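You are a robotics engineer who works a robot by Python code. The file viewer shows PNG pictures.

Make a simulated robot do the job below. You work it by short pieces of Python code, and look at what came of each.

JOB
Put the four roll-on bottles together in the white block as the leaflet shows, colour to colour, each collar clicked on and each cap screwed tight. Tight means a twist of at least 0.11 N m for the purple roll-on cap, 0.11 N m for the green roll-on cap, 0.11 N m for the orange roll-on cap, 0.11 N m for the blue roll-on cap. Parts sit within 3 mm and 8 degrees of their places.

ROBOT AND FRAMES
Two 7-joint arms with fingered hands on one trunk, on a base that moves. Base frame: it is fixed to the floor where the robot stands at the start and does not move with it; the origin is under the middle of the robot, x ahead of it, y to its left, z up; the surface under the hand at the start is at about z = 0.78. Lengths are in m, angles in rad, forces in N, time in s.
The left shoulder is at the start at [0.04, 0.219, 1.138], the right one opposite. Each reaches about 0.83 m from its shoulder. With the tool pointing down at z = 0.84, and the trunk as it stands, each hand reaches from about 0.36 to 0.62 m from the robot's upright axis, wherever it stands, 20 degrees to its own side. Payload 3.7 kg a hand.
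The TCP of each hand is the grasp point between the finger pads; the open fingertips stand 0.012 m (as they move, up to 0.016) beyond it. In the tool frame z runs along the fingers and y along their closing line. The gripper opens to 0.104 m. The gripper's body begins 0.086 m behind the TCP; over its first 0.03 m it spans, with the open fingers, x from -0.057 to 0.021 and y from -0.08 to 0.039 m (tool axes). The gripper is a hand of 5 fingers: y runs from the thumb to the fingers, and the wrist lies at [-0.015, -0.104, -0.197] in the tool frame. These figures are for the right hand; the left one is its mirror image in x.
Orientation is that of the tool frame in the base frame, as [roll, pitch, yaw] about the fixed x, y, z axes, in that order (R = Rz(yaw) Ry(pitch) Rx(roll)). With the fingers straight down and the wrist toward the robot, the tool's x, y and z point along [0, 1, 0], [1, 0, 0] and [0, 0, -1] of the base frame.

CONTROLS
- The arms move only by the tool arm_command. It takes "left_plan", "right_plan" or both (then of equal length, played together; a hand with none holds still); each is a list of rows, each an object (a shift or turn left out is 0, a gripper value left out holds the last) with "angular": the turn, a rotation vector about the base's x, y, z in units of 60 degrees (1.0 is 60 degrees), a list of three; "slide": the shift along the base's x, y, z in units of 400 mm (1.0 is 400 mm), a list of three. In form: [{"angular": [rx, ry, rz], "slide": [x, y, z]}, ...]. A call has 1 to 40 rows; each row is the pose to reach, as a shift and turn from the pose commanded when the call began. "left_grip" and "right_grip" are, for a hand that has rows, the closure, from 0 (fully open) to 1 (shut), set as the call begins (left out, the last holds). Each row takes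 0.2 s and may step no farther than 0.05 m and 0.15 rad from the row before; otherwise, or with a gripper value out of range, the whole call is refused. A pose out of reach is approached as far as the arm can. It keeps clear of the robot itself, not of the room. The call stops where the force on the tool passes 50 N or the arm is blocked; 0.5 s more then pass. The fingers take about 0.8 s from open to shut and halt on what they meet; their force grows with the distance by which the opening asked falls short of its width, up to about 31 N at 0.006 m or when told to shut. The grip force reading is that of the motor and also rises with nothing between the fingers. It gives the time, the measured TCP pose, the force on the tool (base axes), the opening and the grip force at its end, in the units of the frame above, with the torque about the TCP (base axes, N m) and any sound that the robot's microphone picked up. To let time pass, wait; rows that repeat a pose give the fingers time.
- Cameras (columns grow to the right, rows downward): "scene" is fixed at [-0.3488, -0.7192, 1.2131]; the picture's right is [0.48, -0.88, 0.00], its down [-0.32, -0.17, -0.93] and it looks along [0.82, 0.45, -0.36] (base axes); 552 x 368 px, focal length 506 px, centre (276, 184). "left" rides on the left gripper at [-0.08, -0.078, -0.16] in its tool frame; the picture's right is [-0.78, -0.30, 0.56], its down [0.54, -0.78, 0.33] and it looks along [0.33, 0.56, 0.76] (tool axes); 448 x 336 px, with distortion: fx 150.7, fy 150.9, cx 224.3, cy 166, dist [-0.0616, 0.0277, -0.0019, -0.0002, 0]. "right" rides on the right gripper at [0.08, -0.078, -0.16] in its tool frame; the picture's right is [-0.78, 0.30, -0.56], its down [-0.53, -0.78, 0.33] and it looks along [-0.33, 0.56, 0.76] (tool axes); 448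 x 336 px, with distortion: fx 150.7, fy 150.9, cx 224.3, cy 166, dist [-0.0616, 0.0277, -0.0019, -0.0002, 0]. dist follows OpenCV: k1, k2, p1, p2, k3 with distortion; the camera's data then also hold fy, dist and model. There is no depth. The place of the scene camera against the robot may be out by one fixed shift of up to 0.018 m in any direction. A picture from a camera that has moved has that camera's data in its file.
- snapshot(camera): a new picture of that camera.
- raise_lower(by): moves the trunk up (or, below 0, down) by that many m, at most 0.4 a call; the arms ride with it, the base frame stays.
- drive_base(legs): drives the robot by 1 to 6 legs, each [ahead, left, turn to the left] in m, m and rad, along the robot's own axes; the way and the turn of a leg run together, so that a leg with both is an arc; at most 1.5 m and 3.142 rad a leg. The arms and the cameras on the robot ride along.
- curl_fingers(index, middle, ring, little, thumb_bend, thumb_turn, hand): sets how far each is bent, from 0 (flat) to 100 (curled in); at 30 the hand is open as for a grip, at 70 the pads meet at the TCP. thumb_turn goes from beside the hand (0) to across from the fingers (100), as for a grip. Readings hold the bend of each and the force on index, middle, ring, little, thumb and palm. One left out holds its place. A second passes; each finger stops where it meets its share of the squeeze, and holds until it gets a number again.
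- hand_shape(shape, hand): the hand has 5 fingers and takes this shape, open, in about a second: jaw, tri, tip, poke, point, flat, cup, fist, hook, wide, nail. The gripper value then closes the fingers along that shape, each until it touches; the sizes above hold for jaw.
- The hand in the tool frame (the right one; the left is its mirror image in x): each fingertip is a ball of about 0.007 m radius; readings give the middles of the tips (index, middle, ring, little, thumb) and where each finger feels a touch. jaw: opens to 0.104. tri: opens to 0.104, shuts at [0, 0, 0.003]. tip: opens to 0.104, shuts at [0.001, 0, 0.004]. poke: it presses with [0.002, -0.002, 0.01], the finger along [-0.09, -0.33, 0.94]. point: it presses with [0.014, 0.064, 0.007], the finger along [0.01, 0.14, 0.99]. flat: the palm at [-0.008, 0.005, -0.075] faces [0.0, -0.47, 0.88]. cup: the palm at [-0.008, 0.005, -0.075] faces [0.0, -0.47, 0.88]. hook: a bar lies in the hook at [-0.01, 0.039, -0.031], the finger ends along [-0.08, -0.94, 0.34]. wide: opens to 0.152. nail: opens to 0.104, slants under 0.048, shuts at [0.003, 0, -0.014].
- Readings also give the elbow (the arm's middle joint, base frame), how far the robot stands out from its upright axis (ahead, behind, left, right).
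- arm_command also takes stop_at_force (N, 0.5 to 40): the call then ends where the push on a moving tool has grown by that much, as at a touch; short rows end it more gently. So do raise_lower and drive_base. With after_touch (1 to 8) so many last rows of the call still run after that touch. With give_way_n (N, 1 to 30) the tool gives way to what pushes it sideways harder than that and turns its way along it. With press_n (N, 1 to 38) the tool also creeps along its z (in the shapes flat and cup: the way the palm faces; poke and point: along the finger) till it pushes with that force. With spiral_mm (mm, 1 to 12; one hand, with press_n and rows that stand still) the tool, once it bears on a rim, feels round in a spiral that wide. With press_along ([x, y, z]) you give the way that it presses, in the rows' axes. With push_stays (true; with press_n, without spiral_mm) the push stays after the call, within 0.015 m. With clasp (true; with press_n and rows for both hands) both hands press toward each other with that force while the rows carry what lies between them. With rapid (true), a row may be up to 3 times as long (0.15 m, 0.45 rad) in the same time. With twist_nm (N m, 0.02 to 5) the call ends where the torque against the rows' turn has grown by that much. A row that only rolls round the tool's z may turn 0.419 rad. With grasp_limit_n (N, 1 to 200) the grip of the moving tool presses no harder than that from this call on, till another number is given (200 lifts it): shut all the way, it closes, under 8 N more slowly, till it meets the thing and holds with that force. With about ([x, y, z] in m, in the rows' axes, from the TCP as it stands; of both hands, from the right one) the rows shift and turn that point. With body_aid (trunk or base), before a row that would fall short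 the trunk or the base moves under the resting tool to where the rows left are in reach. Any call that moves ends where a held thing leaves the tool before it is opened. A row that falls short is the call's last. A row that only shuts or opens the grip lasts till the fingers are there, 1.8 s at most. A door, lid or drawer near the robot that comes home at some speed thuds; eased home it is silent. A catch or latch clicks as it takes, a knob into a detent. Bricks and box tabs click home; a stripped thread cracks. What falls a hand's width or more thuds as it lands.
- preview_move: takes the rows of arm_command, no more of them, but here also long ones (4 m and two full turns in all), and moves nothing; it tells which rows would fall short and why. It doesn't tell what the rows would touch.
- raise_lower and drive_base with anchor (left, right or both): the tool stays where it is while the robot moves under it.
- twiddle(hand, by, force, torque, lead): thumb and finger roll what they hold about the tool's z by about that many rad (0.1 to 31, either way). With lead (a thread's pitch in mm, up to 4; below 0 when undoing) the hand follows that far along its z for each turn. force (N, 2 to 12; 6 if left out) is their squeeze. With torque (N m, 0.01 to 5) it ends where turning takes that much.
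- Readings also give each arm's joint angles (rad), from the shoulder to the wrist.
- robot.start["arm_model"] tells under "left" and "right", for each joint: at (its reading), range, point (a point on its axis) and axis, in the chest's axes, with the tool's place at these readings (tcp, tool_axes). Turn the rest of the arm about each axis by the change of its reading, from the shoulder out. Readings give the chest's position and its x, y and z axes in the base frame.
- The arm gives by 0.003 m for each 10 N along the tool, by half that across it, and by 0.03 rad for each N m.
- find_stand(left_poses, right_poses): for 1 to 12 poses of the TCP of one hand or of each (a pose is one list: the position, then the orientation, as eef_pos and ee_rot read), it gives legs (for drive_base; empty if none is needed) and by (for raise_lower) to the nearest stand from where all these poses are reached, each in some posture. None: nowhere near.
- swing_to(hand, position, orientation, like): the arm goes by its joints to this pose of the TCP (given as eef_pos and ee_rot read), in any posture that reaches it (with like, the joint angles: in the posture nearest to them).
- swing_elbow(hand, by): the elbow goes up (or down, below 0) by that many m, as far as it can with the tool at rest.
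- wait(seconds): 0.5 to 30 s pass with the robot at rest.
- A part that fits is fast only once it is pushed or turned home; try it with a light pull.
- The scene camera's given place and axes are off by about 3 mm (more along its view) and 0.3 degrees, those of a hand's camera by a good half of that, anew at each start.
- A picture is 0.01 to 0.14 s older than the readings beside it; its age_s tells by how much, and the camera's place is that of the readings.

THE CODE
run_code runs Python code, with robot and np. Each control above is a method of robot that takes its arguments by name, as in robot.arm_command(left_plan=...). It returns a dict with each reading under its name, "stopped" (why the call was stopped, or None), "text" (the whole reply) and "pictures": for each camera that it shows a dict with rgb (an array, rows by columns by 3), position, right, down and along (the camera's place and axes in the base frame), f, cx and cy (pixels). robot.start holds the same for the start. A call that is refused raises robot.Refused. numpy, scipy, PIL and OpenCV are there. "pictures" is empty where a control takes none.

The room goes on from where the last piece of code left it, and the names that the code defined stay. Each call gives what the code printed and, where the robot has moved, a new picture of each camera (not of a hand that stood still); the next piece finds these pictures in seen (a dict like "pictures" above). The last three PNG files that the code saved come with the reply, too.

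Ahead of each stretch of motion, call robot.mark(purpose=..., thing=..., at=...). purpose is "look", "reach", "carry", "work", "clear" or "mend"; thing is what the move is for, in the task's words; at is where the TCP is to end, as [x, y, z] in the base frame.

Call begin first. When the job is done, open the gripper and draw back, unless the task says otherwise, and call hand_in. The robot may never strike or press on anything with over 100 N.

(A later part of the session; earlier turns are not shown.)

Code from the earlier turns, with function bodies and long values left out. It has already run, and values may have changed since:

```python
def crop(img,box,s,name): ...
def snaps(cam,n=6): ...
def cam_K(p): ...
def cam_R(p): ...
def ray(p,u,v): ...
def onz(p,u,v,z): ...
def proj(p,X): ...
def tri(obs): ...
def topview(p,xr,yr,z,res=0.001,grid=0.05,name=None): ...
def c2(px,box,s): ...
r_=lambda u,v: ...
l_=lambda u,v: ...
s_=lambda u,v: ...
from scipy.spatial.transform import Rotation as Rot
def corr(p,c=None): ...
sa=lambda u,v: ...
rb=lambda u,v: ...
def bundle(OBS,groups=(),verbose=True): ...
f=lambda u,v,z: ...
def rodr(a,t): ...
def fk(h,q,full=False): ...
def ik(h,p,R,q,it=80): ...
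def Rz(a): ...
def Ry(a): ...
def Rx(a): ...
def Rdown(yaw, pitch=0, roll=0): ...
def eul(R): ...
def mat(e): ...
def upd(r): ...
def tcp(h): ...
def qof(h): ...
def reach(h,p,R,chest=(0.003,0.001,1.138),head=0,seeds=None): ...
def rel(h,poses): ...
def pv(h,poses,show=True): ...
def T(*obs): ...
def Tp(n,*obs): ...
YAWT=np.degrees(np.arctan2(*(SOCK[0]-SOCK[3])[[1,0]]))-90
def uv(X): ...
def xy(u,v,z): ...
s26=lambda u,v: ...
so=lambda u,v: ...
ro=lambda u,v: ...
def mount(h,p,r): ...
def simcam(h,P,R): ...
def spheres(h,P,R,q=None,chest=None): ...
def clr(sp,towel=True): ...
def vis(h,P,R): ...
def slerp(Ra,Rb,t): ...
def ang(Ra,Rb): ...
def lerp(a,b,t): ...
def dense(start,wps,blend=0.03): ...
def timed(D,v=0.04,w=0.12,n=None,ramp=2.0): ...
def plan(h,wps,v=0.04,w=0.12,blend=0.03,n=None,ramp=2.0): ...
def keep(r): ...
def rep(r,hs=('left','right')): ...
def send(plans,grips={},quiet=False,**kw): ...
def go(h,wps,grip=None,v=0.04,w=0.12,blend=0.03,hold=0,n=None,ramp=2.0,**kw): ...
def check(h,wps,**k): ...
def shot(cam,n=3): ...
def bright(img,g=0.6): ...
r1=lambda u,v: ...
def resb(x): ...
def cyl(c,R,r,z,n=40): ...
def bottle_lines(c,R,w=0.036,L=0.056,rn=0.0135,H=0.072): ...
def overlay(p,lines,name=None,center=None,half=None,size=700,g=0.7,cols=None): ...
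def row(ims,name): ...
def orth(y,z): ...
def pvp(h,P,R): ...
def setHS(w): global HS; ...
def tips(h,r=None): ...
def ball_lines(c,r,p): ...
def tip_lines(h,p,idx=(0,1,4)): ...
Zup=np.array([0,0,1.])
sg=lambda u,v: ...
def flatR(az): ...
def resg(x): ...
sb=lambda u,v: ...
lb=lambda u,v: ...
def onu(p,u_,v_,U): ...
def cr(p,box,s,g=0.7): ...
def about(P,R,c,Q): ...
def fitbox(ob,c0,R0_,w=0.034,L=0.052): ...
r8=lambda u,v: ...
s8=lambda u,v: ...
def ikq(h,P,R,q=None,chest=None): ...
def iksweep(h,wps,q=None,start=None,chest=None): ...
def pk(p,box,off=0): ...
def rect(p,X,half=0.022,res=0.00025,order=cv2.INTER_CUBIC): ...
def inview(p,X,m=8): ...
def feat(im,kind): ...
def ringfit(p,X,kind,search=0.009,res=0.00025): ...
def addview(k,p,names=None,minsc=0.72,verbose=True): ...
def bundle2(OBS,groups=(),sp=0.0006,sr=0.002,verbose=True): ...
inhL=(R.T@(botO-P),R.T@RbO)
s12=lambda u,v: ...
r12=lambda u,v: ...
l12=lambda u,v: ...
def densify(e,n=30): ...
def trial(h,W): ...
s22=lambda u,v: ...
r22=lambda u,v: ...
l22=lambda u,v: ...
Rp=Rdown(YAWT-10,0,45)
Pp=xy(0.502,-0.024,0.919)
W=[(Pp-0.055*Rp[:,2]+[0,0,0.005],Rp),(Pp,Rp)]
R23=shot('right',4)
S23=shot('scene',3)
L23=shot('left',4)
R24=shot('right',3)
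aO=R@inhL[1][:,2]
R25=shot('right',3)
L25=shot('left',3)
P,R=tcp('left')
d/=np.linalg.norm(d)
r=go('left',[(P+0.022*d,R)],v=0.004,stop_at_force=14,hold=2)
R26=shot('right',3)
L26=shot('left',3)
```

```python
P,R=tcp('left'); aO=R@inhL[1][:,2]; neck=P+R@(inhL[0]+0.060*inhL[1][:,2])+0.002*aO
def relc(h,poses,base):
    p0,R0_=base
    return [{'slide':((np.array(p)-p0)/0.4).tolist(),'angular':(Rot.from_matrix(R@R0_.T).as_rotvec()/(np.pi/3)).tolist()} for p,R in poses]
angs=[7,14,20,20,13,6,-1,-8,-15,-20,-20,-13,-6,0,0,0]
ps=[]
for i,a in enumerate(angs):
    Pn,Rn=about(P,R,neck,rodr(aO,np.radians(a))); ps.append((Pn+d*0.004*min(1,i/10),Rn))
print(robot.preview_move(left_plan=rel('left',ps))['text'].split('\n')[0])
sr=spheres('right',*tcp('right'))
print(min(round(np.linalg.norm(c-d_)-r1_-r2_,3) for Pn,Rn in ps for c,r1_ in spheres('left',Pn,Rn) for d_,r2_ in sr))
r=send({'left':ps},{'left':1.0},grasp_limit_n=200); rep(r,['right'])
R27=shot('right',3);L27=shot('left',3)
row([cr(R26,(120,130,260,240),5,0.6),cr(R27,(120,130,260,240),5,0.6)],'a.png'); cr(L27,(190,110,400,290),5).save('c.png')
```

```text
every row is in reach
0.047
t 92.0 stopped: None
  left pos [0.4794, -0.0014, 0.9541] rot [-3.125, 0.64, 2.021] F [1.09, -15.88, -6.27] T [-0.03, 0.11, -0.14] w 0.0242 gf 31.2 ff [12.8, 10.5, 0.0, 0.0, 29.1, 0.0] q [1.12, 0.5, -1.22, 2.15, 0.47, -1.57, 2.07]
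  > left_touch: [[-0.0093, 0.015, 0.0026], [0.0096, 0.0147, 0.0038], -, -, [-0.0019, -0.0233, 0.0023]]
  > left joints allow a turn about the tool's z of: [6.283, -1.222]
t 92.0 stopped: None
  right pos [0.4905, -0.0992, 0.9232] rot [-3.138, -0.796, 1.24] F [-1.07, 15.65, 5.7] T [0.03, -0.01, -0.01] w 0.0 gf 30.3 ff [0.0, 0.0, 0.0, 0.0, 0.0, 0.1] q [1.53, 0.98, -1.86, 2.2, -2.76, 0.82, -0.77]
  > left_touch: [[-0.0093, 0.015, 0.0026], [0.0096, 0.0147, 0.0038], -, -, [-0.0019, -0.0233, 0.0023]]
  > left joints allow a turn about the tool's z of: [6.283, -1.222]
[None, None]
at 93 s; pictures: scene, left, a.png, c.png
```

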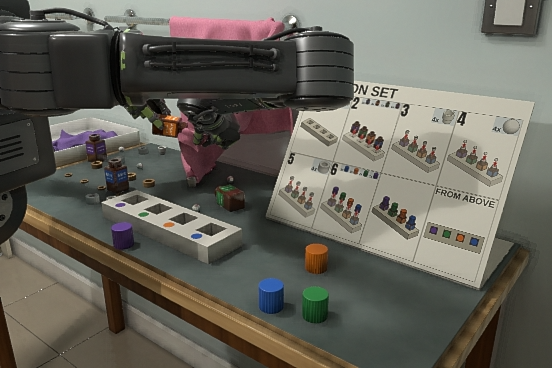

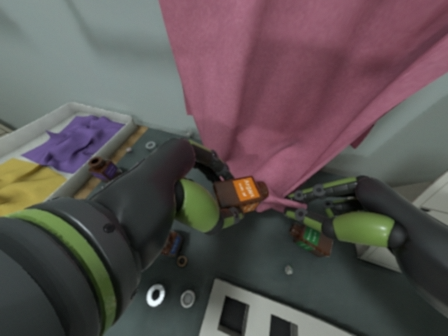

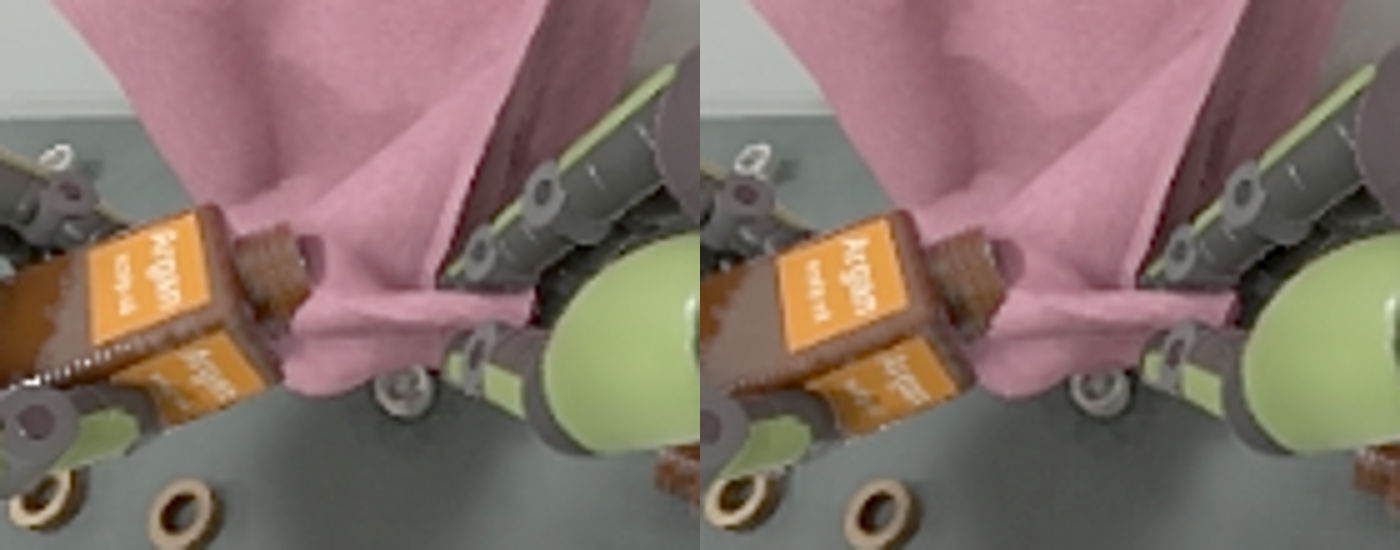

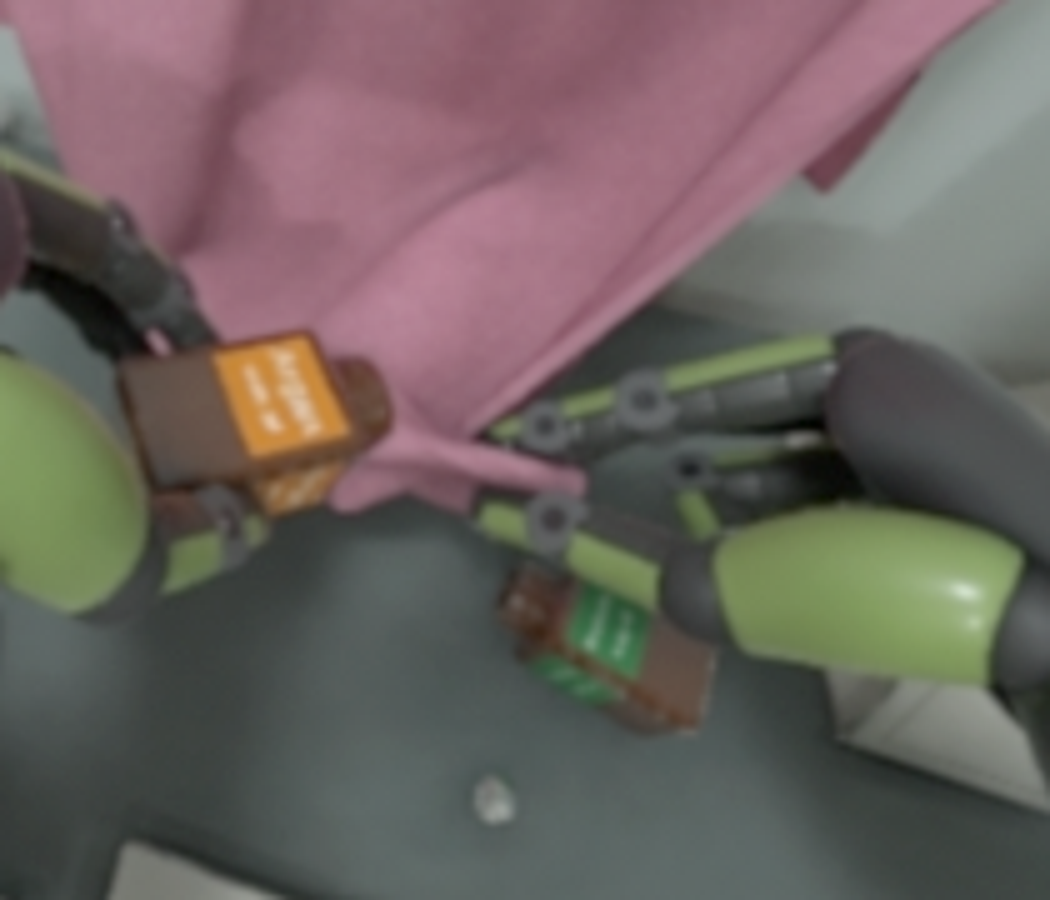

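```python
P,R=tcp('left')
d=np.array([-0.2,0.92,0.33]); d/=np.linalg.norm(d)
r=go('left',[(P+0.022*d,R)],v=0.004,stop_at_force=12,hold=2); rep(r,['right'])
R28=shot('right',3);L28=shot('left',3)
row([cr(R27,(110,130,260,240),5,0.6),cr(R28,(110,130,260,240),5,0.6)],'a.png'); row([cr(L27,(195,150,315,240),6),cr(L28,(195,150,315,240),6)],'c.png')
```

```text
t 95.4 stopped: None
  left pos [0.4775, 0.0236, 0.9619] rot [-3.137, 0.639, 2.022] F [1.42, -11.22, -4.5] T [0.04, -0.02, 0.09] w 0.0132 gf 30.7 ff [22.3, 0.1, 0.0, 0.1, 22.3, 0.0] q [1.14, 0.58, -1.21, 2.21, 0.51, -1.57, 2.07]
  > left_touch: [[-0.0133, 0.0194, 0.005], -, -, -, [-0.001, -0.0162, 0.0018]]
  > left joints allow a turn about the tool's z of: [6.283, -1.222]
t 95.4 stopped: None
  right pos [0.4893, -0.1034, 0.9209] rot [-3.14, -0.793, 1.236] F [-1.28, 11.01, 3.79] T [0.02, 0.0, 0.01] w 0.0 gf 30.8 ff [0.0, 0.0, 0.1, 0.1, 0.0, 0.1] q [1.54, 0.98, -1.86, 2.2, -2.76, 0.82, -0.77]
  > left_touch: [[-0.0133, 0.0194, 0.005], -, -, -, [-0.001, -0.0162, 0.0018]]
  > left joints allow a turn about the tool's z of: [6.283, -1.222]
[None, None]
[None, None]
at 96 s; pictures: scene, left, a.png, c.png
```

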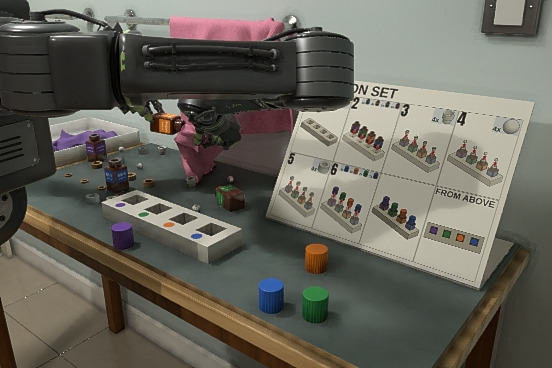

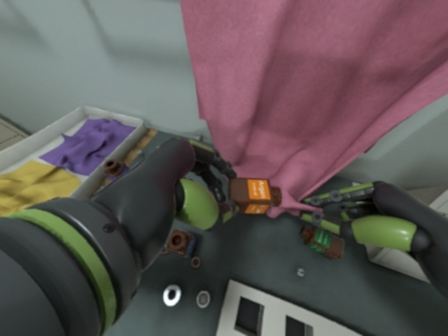

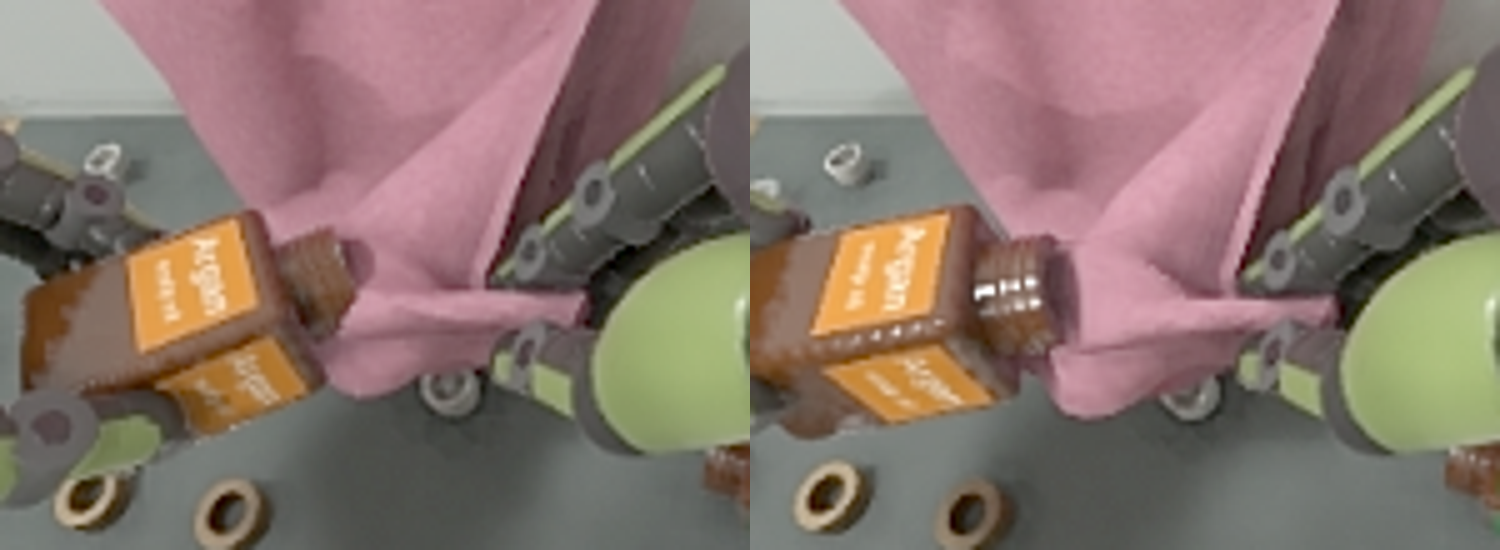

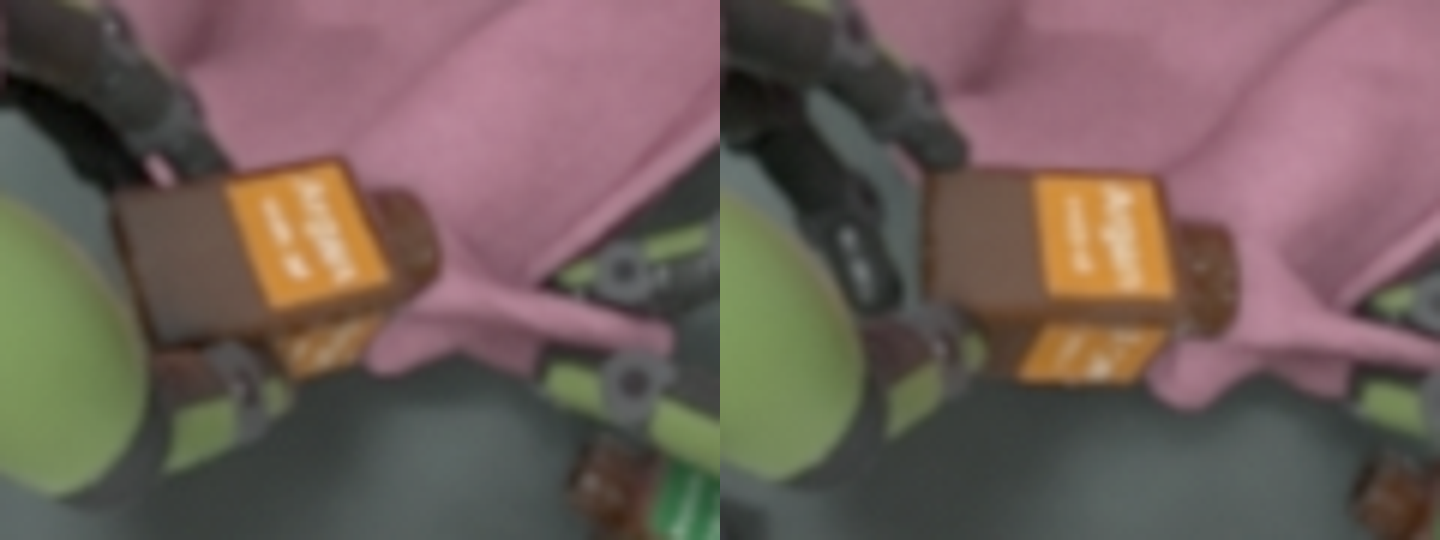

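```python
r28=lambda u,v:(R28,)+c2((u-750,v),(110,130),5); l28=lambda u,v:(L28,)+c2((u-720,v),(195,150),6)
P,R=tcp('left')
botO,RbO=fitbox([('sTL',r28(975,205)),('sTR',r28(965,325)),('sDR',r28(1020,395)),('bTL',l28(925,170)),('bTR',l28(920,300)),('sTL',l28(1165,178)),('sTR',l28(1178,310)),('sDR',l28(1145,380))],P+[0,-0.01,-0.005],flatR(-82),w=0.035,L=0.052)
print(uv(botO).round(4),RbO.round(2),np.degrees(np.arctan2(RbO[1,2],RbO[0,2])),'neck tip',uv(botO+0.068*RbO[:,2]).round(4),'right tcp',uv(tcp('right')[0]).round(4),'left',uv(P).round(4))
S28=shot('scene',2)
row([overlay(p,bottle_lines(botO,RbO,0.036,0.053,0.0125,0.068)+tip_lines('left',p),size=520) for p in (S28,R28,L28)],'a.png')
```

```text
res [ 0.1  0.4 -4.4  0.4  0.7  1.6  0.6 -0.7  1.1  0.3 -1.9 -1.3  0.1 -0.5
 -0.1 -0.3 -0.   0.  -0. ]
[0.4726 0.1026 0.9433] [[ 0.09 -0.99  0.11]
 [ 0.04 -0.11 -0.99]
 [ 1.    0.09  0.03]] -83.55012788889253 neck tip [0.4917 0.0373 0.9452] right tcp [ 0.4998 -0.0184  0.9209] left [0.4665 0.1047 0.9619]
[(134, 90, 8.524590163934427), (69, 130, 4.0625), (197, 141, 5.252525252525253)]
at 96 s; pictures: a.png
```

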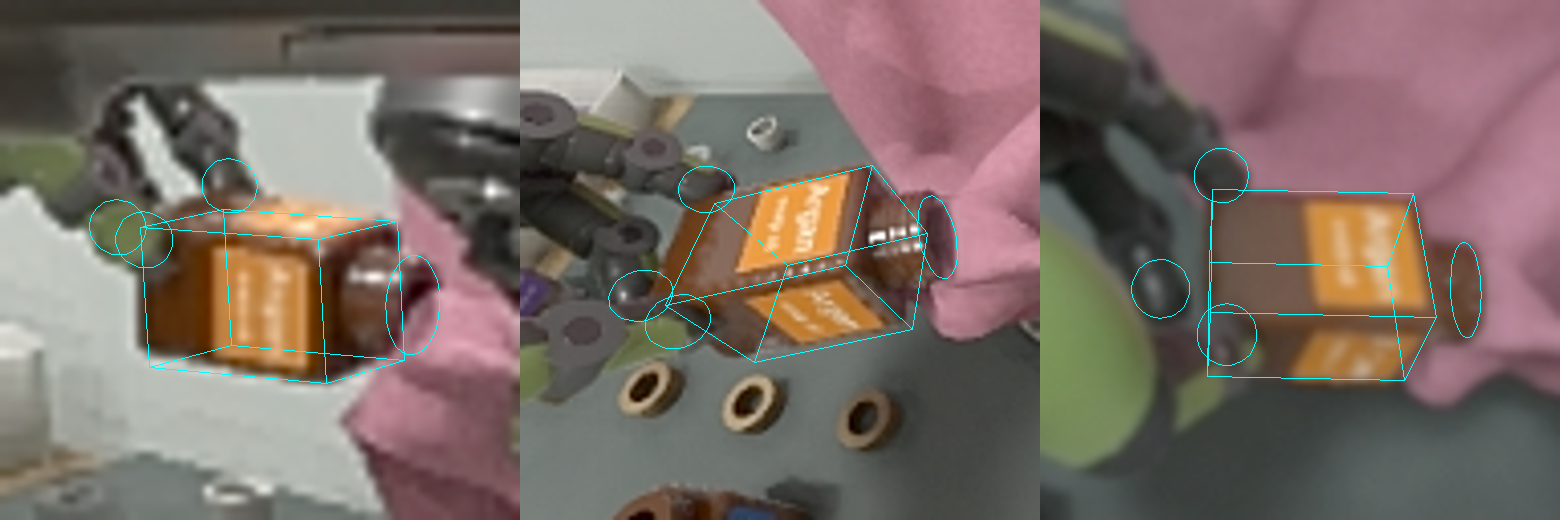

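```python
def both(Wl,Wr,v=0.03,w=0.12,blend=0.03,hold=0):
    n=max(len(plan('left',Wl,v,w,blend)),len(plan('right',Wr,v,w,blend)))
    a=plan('left',Wl,v,w,blend,n=n); b=plan('right',Wr,v,w,blend,n=n)
    return {'left':a+[a[-1]]*hold,'right':b+[b[-1]]*hold}
PLc,RLc=tcp('left'); PRc,RRc=tcp('right'); inhL=(RLc.T@(botO-PLc),RLc.T@RbO)
# both arms give way by about 7 mm under the pull, which the rows' start includes
pl=both([(PLc+xy(0.010,-0.046,-0.020),RLc)],[(PRc+xy(0,0,0.04),RRc)],v=0.012,hold=3)
r=send(pl)
R29=shot('right',3);L29=shot('left',3);S29=shot('scene',2); P,R=tcp('left')
print(uv(P),uv(tcp('right')[0]))
row([overlay(p,bottle_lines(P+R@inhL[0],R@inhL[1],0.036,0.053,0.0125,0.068)+tip_lines('left',p),size=520) for p in (S29,R29,L29)],'a.png')
```

```text
t 97.9 stopped: None
  left pos [0.4794, -0.0184, 0.9431] rot [-3.14, 0.642, 2.028] F [-0.99, 1.96, 0.88] T [-0.08, -0.02, 0.11] w 0.0128 gf 30.7 ff [25.6, 0.0, 0.0, 0.0, 23.8, 0.0] q [1.13, 0.44, -1.27, 2.12, 0.42, -1.6, 2.12]
  right pos [0.4889, -0.1092, 0.9583] rot [-3.137, -0.784, 1.224] F [0.77, -2.13, -1.74] T [-0.04, 0.05, 0.02] w 0.0 gf 31.0 ff [0.0, 0.0, 0.1, 0.0, 0.1, 0.0] q [1.64, 1.02, -1.84, 2.24, -2.6, 0.85, -0.85]
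  > left_touch: [[-0.0121, 0.0217, 0.0045], -, -, -, [-0.0028, -0.0156, 0.0037]]
  > left joints allow a turn about the tool's z of: [6.283, -1.222]
  > right joints allow a turn about the tool's z of: [6.283, -2.793]
[0.47551321 0.06364043 0.9431    ] [ 0.50036167 -0.02420856  0.9583    ]
[(150, 101, 8.387096774193548), (130, 160, 5.3061224489795915), (196, 141, 5.2)]
at 99 s; pictures: scene, right, left, a.png
```

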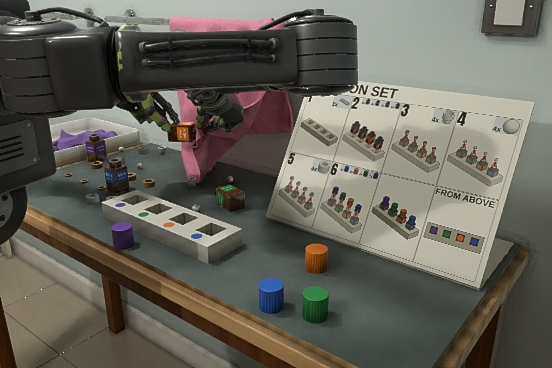

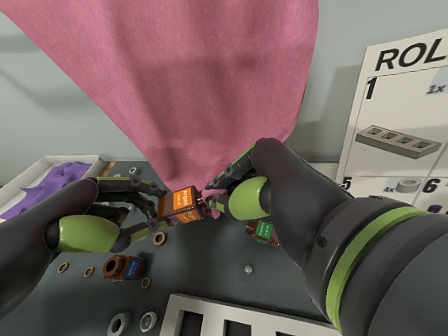

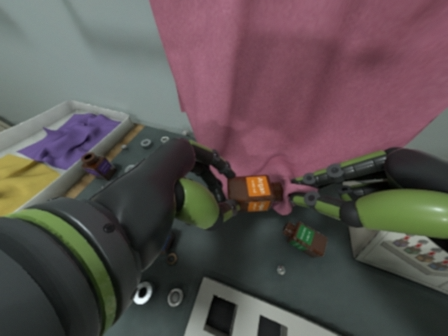

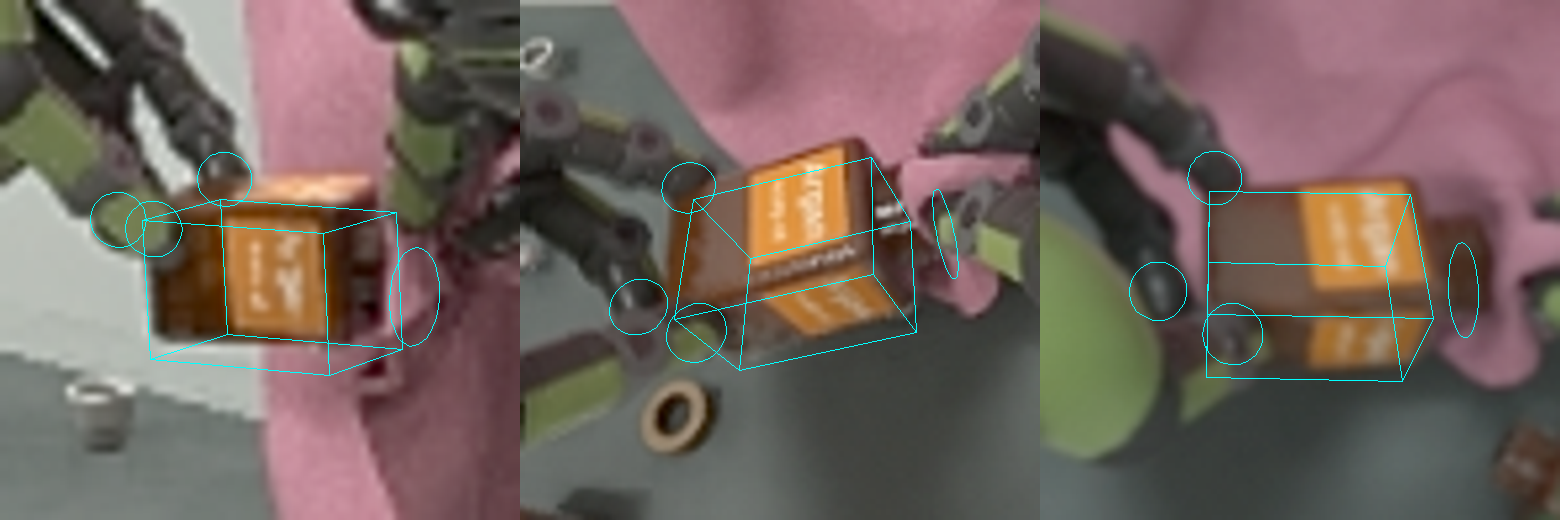

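```python
P,R=tcp('left'); P1=P+np.array([-0.002,0.005,0.0])
r=go('left',[(P1,R)],v=0.01,hold=1)
r=send({'left':[(P1,R)]*5},{'left':0.42})
R30=shot('right',3);L30=shot('left',3);S30=shot('scene',2); P,R=tcp('left')
row([overlay(p,bottle_lines(P+R@inhL[0],R@inhL[1],0.036,0.053,0.0125,0.068)+tip_lines('left',p),size=520) for p in (S30,R30,L30)],'a.png')
```

```text
t 100.0 stopped: None
  left pos [0.4779, -0.0153, 0.9424] rot [-3.14, 0.641, 2.024] F [0.3, 0.6, -0.1] T [-0.04, -0.06, 0.02] w 0.0133 gf 31.0 ff [26.6, 0.1, 0.1, 0.0, 26.5, 0.0] q [1.12, 0.45, -1.27, 2.13, 0.42, -1.59, 2.11]
  > left_touch: [[-0.0126, 0.0225, 0.0058], -, -, -, [-0.0056, -0.0164, 0.0026]]
  > left joints allow a turn about the tool's z of: [6.283, -1.222]
t 101.4 stopped: None
  left pos [0.4758, -0.0135, 0.9434] rot [-3.14, 0.641, 2.024] F [-0.02, 0.05, 0.01] T [-0.01, -0.04, 0.01] w 0.0606 gf 0.1 ff [0.1, 0.0, 0.0, 0.0, 0.0, 0.1] q [1.12, 0.45, -1.27, 2.14, 0.42, -1.6, 2.11]
  > left joints allow a turn about the tool's z of: [6.283, -1.047]
[(148, 101, 8.524590163934427), (129, 169, 5.416666666666667), (193, 144, 4.9523809523809526)]
at 103 s; pictures: scene, left, a.png
```

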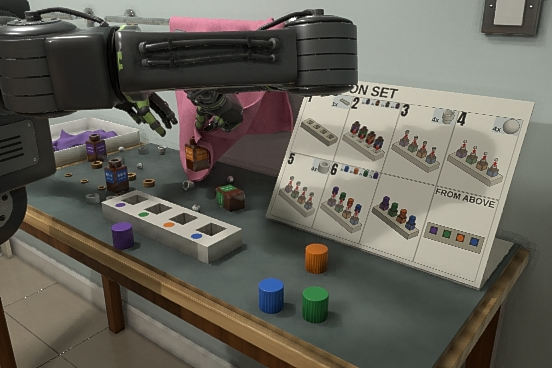

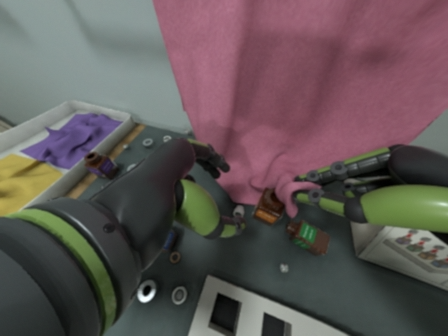

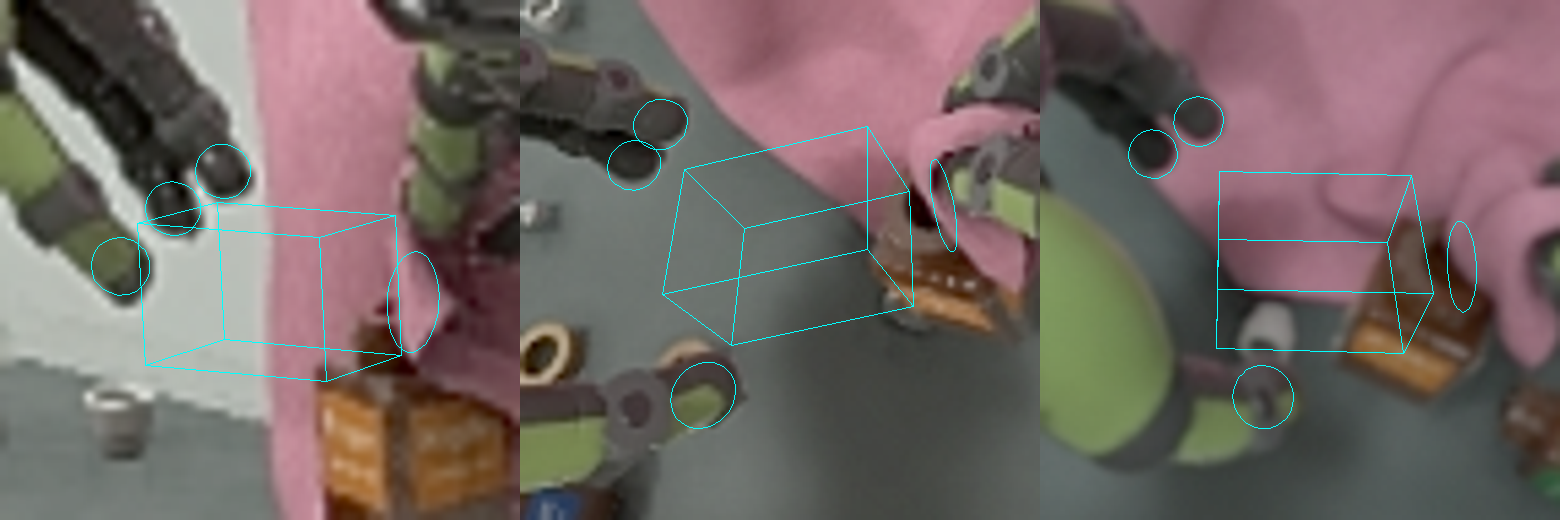

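```python
R30=shot('right',4);L30=shot('left',4);S30=shot('scene',4)
cr(S30,(165,115,245,200),13).save('a.png'); cr(R30,(175,170,245,235),14,0.6).save('b.png'); cr(L30,(220,165,310,240),12).save('c.png')
```

```text
at 103 s; pictures: a.png, b.png, c.png
```

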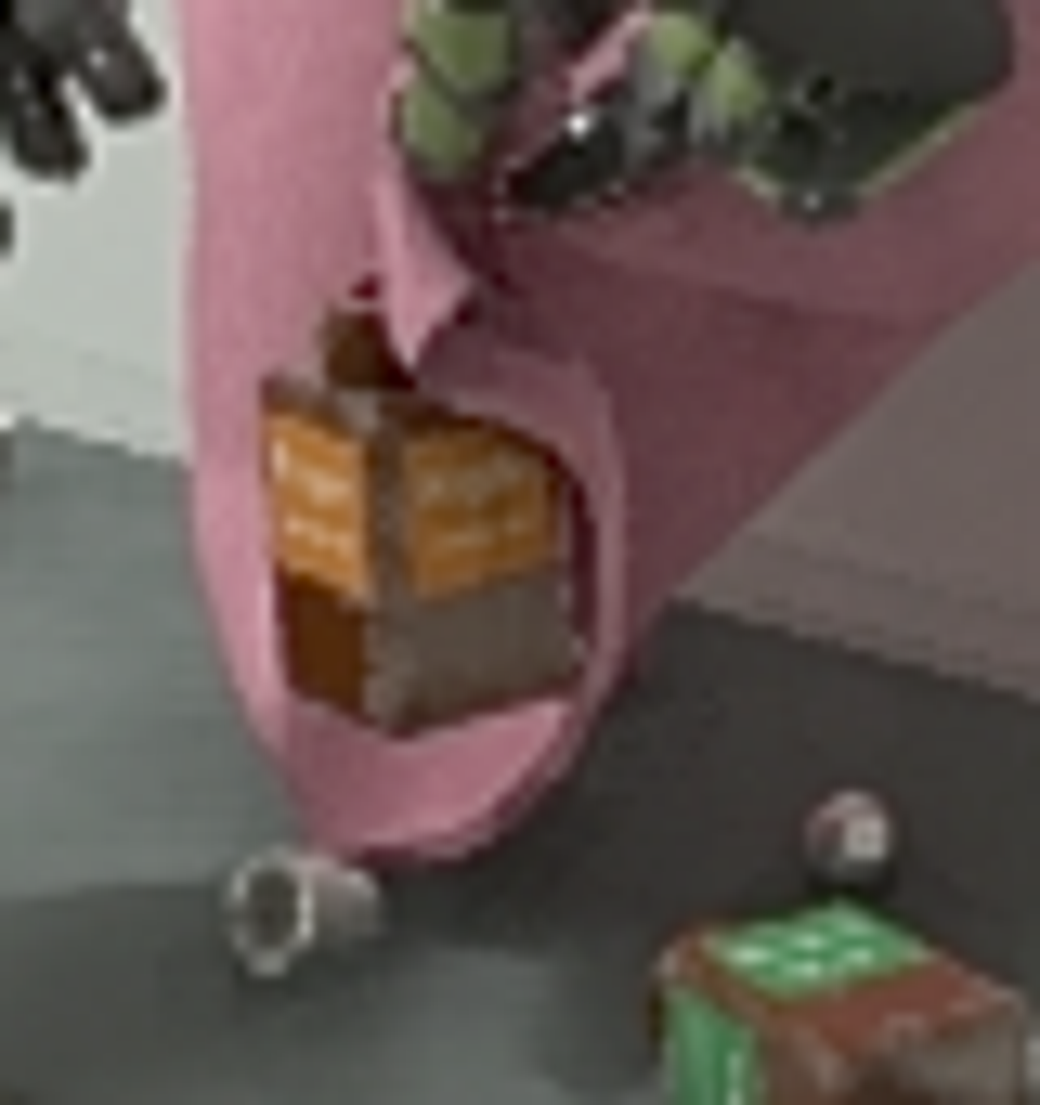

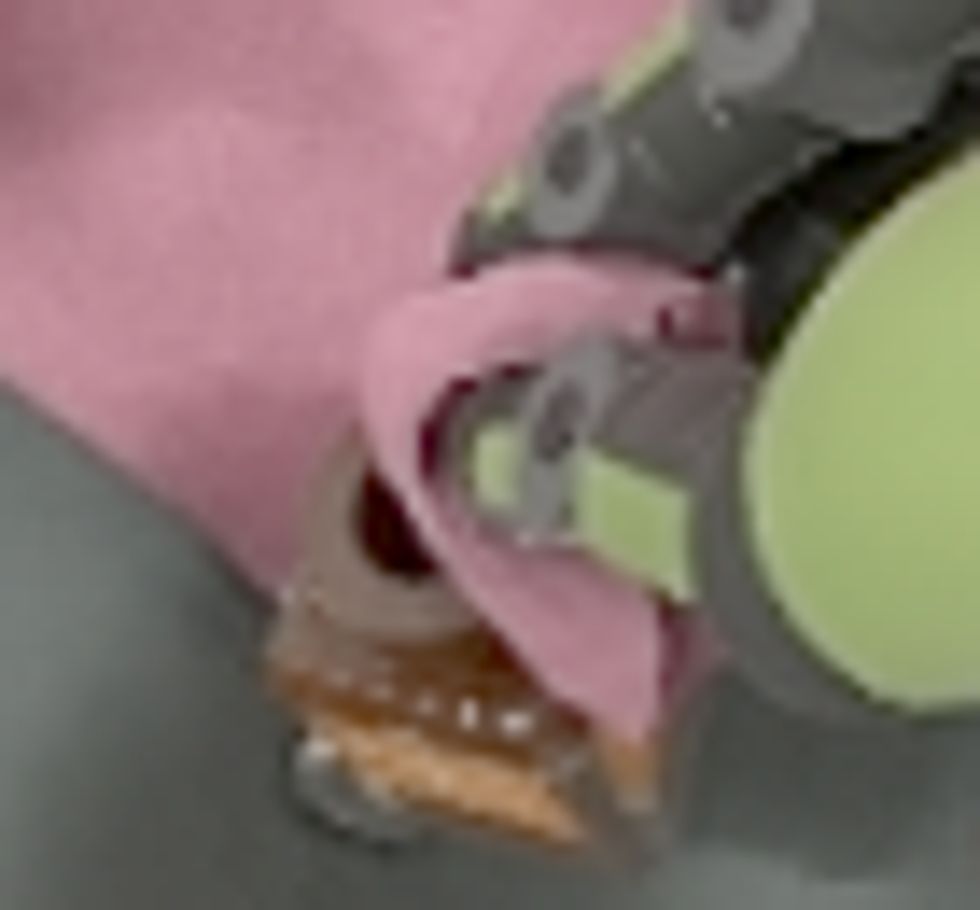

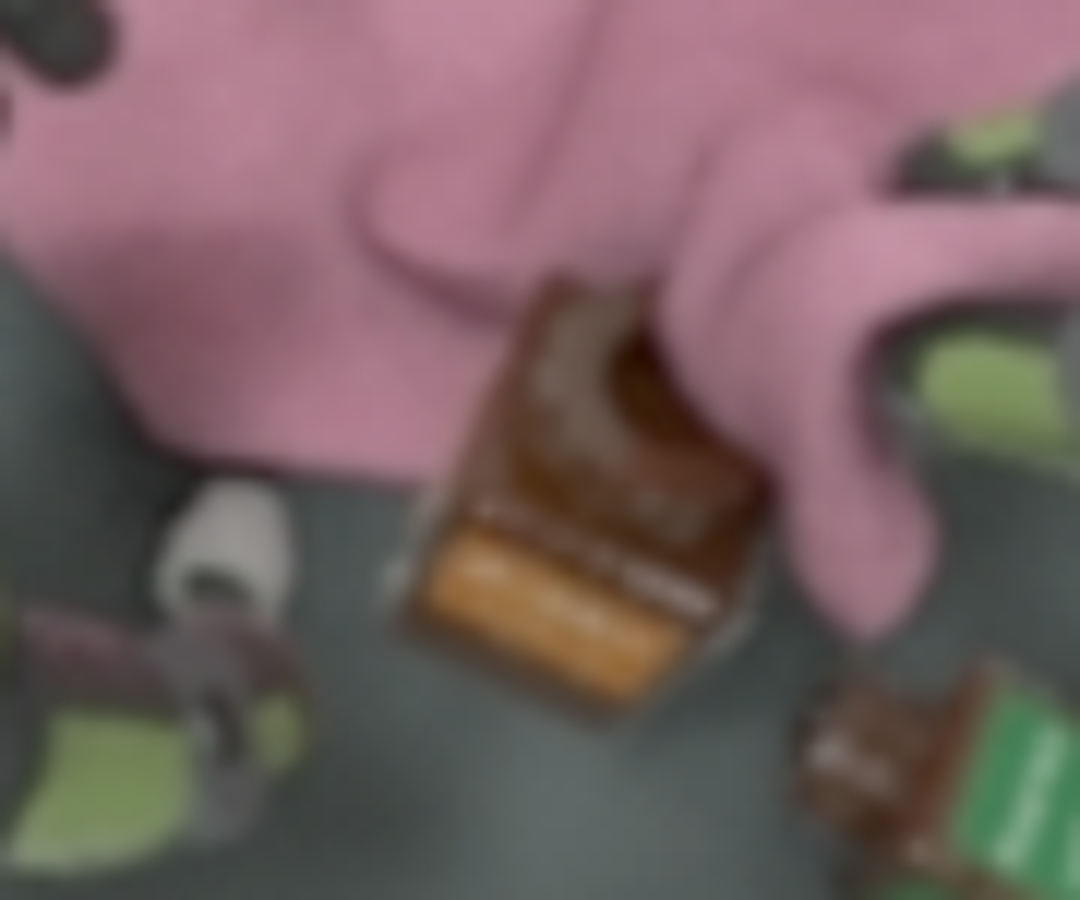

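```python
s30=lambda u,v:(S30,)+c2((u,v),(165,115),13); r30=lambda u,v:(R30,)+c2((u,v),(175,170),14); l30=lambda u,v:(L30,)+c2((u,v),(220,165),12)
def upR(az): n=Rz(az)@np.array([1.,0,0]); return np.array([n,np.cross(Zup,n),Zup]).T
print(upR(170).round(2))
botO,RbO=fitbox([('sTL',s30(268,385)),('sTR',s30(388,415)),('bTL',s30(283,690)),('bTR',s30(398,735)),('bDR',s30(582,678)),('sDR',s30(560,440)),
('sTL',r30(270,665)),('sTR',r30(600,765)),('sTL',l30(455,495)),('sTR',l30(725,610)),('bTL',l30(395,620)),('bTR',l30(612,725)),('sDL',l30(550,280))],[0.5,-0.09,0.86],upR(170),w=0.035,L=0.052)
print(uv(botO).round(4),RbO.round(2),np.degrees(np.arctan2(RbO[1,0],RbO[0,0])),'neck tip',uv(botO+0.068*RbO[:,2]).round(4))
Tp('hou3 mouth',s30(272,912),l30(215,590))
row([overlay(p,bottle_lines(botO,RbO,0.036,0.053,0.0125,0.068),size=520) for p in (S30,R30,L30)],'a.png')
sr=spheres('right',*tcp('right'),qof('right'))
azn=np.degrees(np.arctan2(RbO[1,0],RbO[0,0]))
for nm,azz in (('from left',azn-270),('from front',azn-180)):
  for dn in (10,25,40):
    z=Rz(azz)@np.array([np.cos(np.radians(dn)),0,-np.sin(np.radians(dn))]); y=Rz(azz+90)@np.array([1.,0,0]); R_=orth(y,z); P_=botO+RbO[:,2]*0.035
    print(nm,dn,min((round(np.linalg.norm(c-d_)-r1_-r2_,3),i,j) for i,(c,r1_) in enumerate(spheres('left',P_,R_)) for j,(d_,r2_) in enumerate(sr)),end=' '); trial('left',[(P_-0.05*z,R_),(P_,R_)])
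```

```text
[[-0.98 -0.17  0.  ]
 [ 0.17 -0.98  0.  ]
 [ 0.    0.    1.  ]]
res [ 0.  -0.  -0.1  1.2  0.6 -0.7  0.7 -0.2 -0.   0.5  0.4 -4.   0.8  0.8
 -1.9 -0.6 -0.2 -0.2  0.3  1.3 -1.   0.2 -0.1  1.  -0.2 -1.  -0.  -0.
 -0.1]
[0.499  0.0028 0.8556] [[-0.94 -0.33 -0.  ]
 [ 0.33 -0.94  0.  ]
 [-0.   -0.    1.  ]] 160.5464197551557 neck tip [0.4987 0.0028 0.9236]
hou3 mouth [ 0.4998 -0.0378  0.8034] uv [0.499  0.048  0.8034] [0.0004 0.0004]
[(170, 127, 9.81132075471698), (184, 188, 9.81132075471698), (239, 176, 8.666666666666666)]
from left 10 (np.float64(0.039), 0, 1) 12 every row is in reach | q [ 1.42  0.43 -2.13  1.45  1.13  0.52  1.76] 0.0002 0.051 ('table', 7)
from left 25 (np.float64(0.04), 0, 1) 11 every row is in reach | q [ 1.08  0.55 -1.45  1.57  1.87 -0.27  0.53] 0.0003 0.065 ('table', 7)
from left 40 (np.float64(0.039), 4, 0) 10 every row is in reach | q [ 1.13  0.52 -1.41  1.66  1.23 -0.51  1.06] 0.0002 0.081 ('table', 1)
from front 10 (np.float64(0.041), 6, 3) 12 every row is in reach | q [ 0.69 -0.07 -1.46  1.54 -0.78 -1.84  2.97] 0.0 0.045 ('table', 16)
from front 25 (np.float64(0.011), 14, 12) 11 every row is in reach | q [ 0.66 -0.11 -1.31  1.61 -0.65 -1.88  2.68] 0.0002 0.039 ('table', 16)
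from front 40 (np.float64(-0.01), 14, 12) 10 every row is in reach | q [ 1.16 -0.08 -1.62  1.57  0.21 -1.98  2.97] 0.0194 0.081 ('table', 1)
at 103 s; pictures: scene, a.png
```

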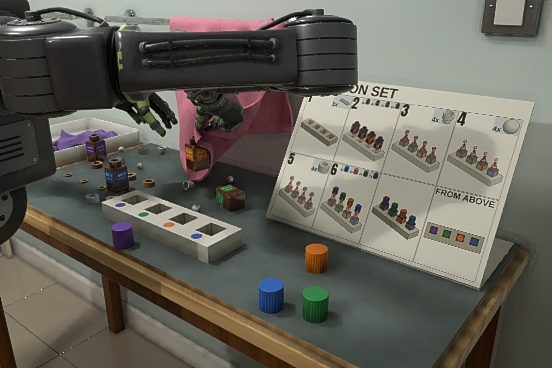

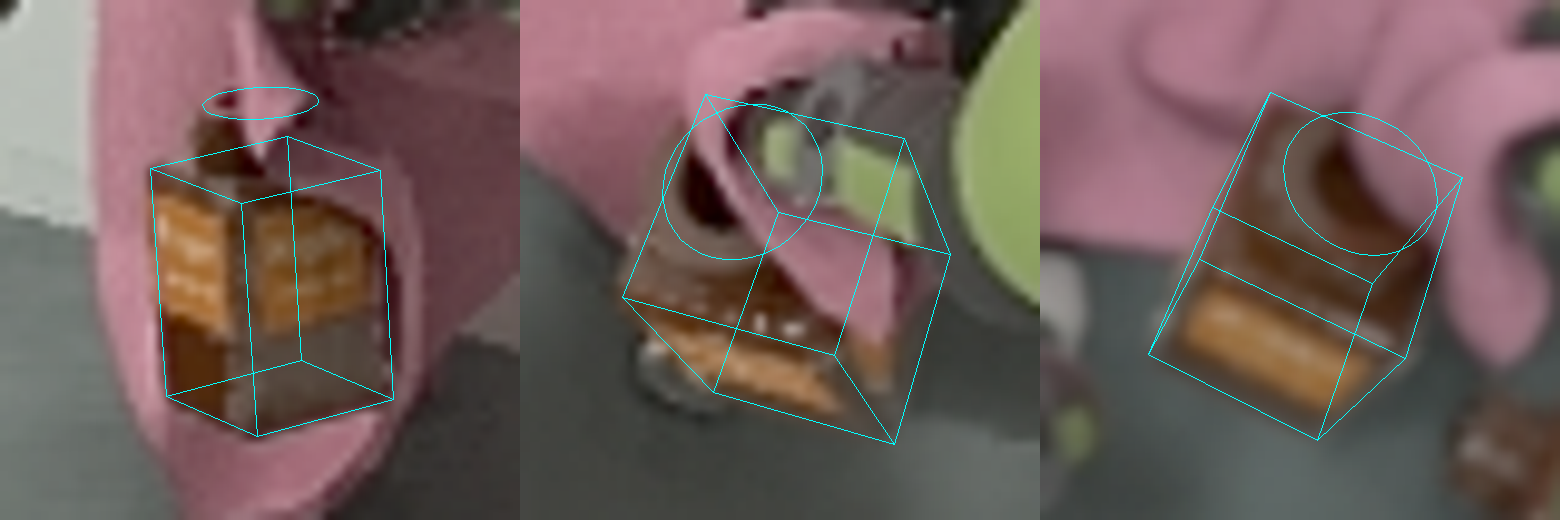

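```python
def side(azz,dn): 
    z=Rz(azz)@np.array([np.cos(np.radians(dn)),0,-np.sin(np.radians(dn))]); return orth(Rz(azz+90)@np.array([1.,0,0]),z)
for azz in (-35,-45):
  for dn in (25,30,35):
    R_=side(azz,dn); P_=botO+RbO[:,2]*0.036
    W=[(P_-0.05*R_[:,2],R_),(P_,R_)]; q,e=iksweep('left',W); sl=spheres('left',P_,R_,q)
    print(azz,dn,min((round(np.linalg.norm(c-d_)-r1_-r2_,3),i,j) for i,(c,r1_) in enumerate(sl) for j,(d_,r2_) in enumerate(sr)),'elbow',uv(sl[-6][0]).round(2),'j6',uv(sl[-1][0]).round(2),end=' '); trial('left',W)
```

```text
-35 25 (np.float64(0.031), 6, 3) elbow [0.24 0.27 0.93] j6 [ 0.29 -0.01  0.96] 9 every row is in reach | q [ 0.85  0.1  -1.49  1.81 -0.38 -1.75  2.77] 0.0001 0.066 ('table', 7)
-35 30 (np.float64(0.027), 6, 3) elbow [0.25 0.27 0.94] j6 [ 0.29 -0.02  0.98] 9 every row is in reach | q [ 0.89  0.09 -1.48  1.81 -0.27 -1.79  2.72] 0.0001 0.071 ('table', 7)
-35 35 (np.float64(0.023), 14, 10) elbow [0.25 0.27 0.95] j6 [ 0.3  -0.02  0.99] 8 every row is in reach | q [ 0.93  0.07 -1.46  1.81 -0.17 -1.83  2.67] 0.0001 0.077 ('table', 7)
-45 25 (np.float64(0.032), 6, 3) elbow [0.22 0.31 0.93] j6 [0.29 0.02 0.96] 8 every row is in reach | q [ 0.83  0.22 -1.45  1.9  -0.36 -1.54  2.69] 0.0001 0.066 ('table', 7)
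-45 30 (np.float64(0.029), 6, 3) elbow [0.24 0.31 0.94] j6 [0.29 0.02 0.98] 8 every row is in reach | q [ 0.87  0.2  -1.45  1.9  -0.25 -1.6   2.63] 0.0001 0.071 ('table', 7)
-45 35 (np.float64(0.026), 6, 3) elbow [0.25 0.3  0.95] j6 [0.3  0.02 0.99] 7 every row is in reach | q [ 0.92  0.18 -1.44  1.89 -0.15 -1.65  2.58] 0.0001 0.077 ('table', 7)
at 103 s; pictures: scene
```

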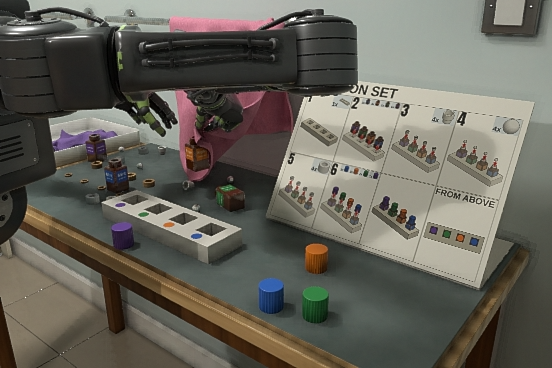

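```python
R_=side(-35,33); P_=botO+RbO[:,2]*0.037-0.002*R_[:,2]
W=[(P_-0.05*R_[:,2],R_),(P_,R_)]
robot.mark(purpose='mend',thing='orange bottle caught on the towel',at=P_.tolist())
r=go('left',W,grip=0.40,v=0.02,w=0.1,blend=0.02,hold=2)
R31=shot('right',3);L31=shot('left',3);S31=shot('scene',2)
row([overlay(p,bottle_lines(botO,RbO,0.036,0.053,0.0125,0.068)+tip_lines('left',p),size=520) for p in (S31,R31,L31)],'a.png')
```

```text
t 105.5 stopped: None
  left pos [0.4903, -0.0821, 0.8953] rot [-3.14, 0.993, 2.533] F [0.19, -0.2, -0.05] T [0.03, -0.03, 0.0] w 0.0629 gf 0.1 ff [0.0, 0.0, 0.1, 0.0, 0.1, 0.1] q [0.83, 0.06, -1.38, 1.82, -0.3, -1.81, 2.59]
  > left joints allow a turn about the tool's z of: [4.014, -1.047]
[(170, 127, 9.81132075471698), (179, 179, 7.536231884057971), (175, 145, 5.098039215686274)]
at 106 s; pictures: scene, left, a.png
```

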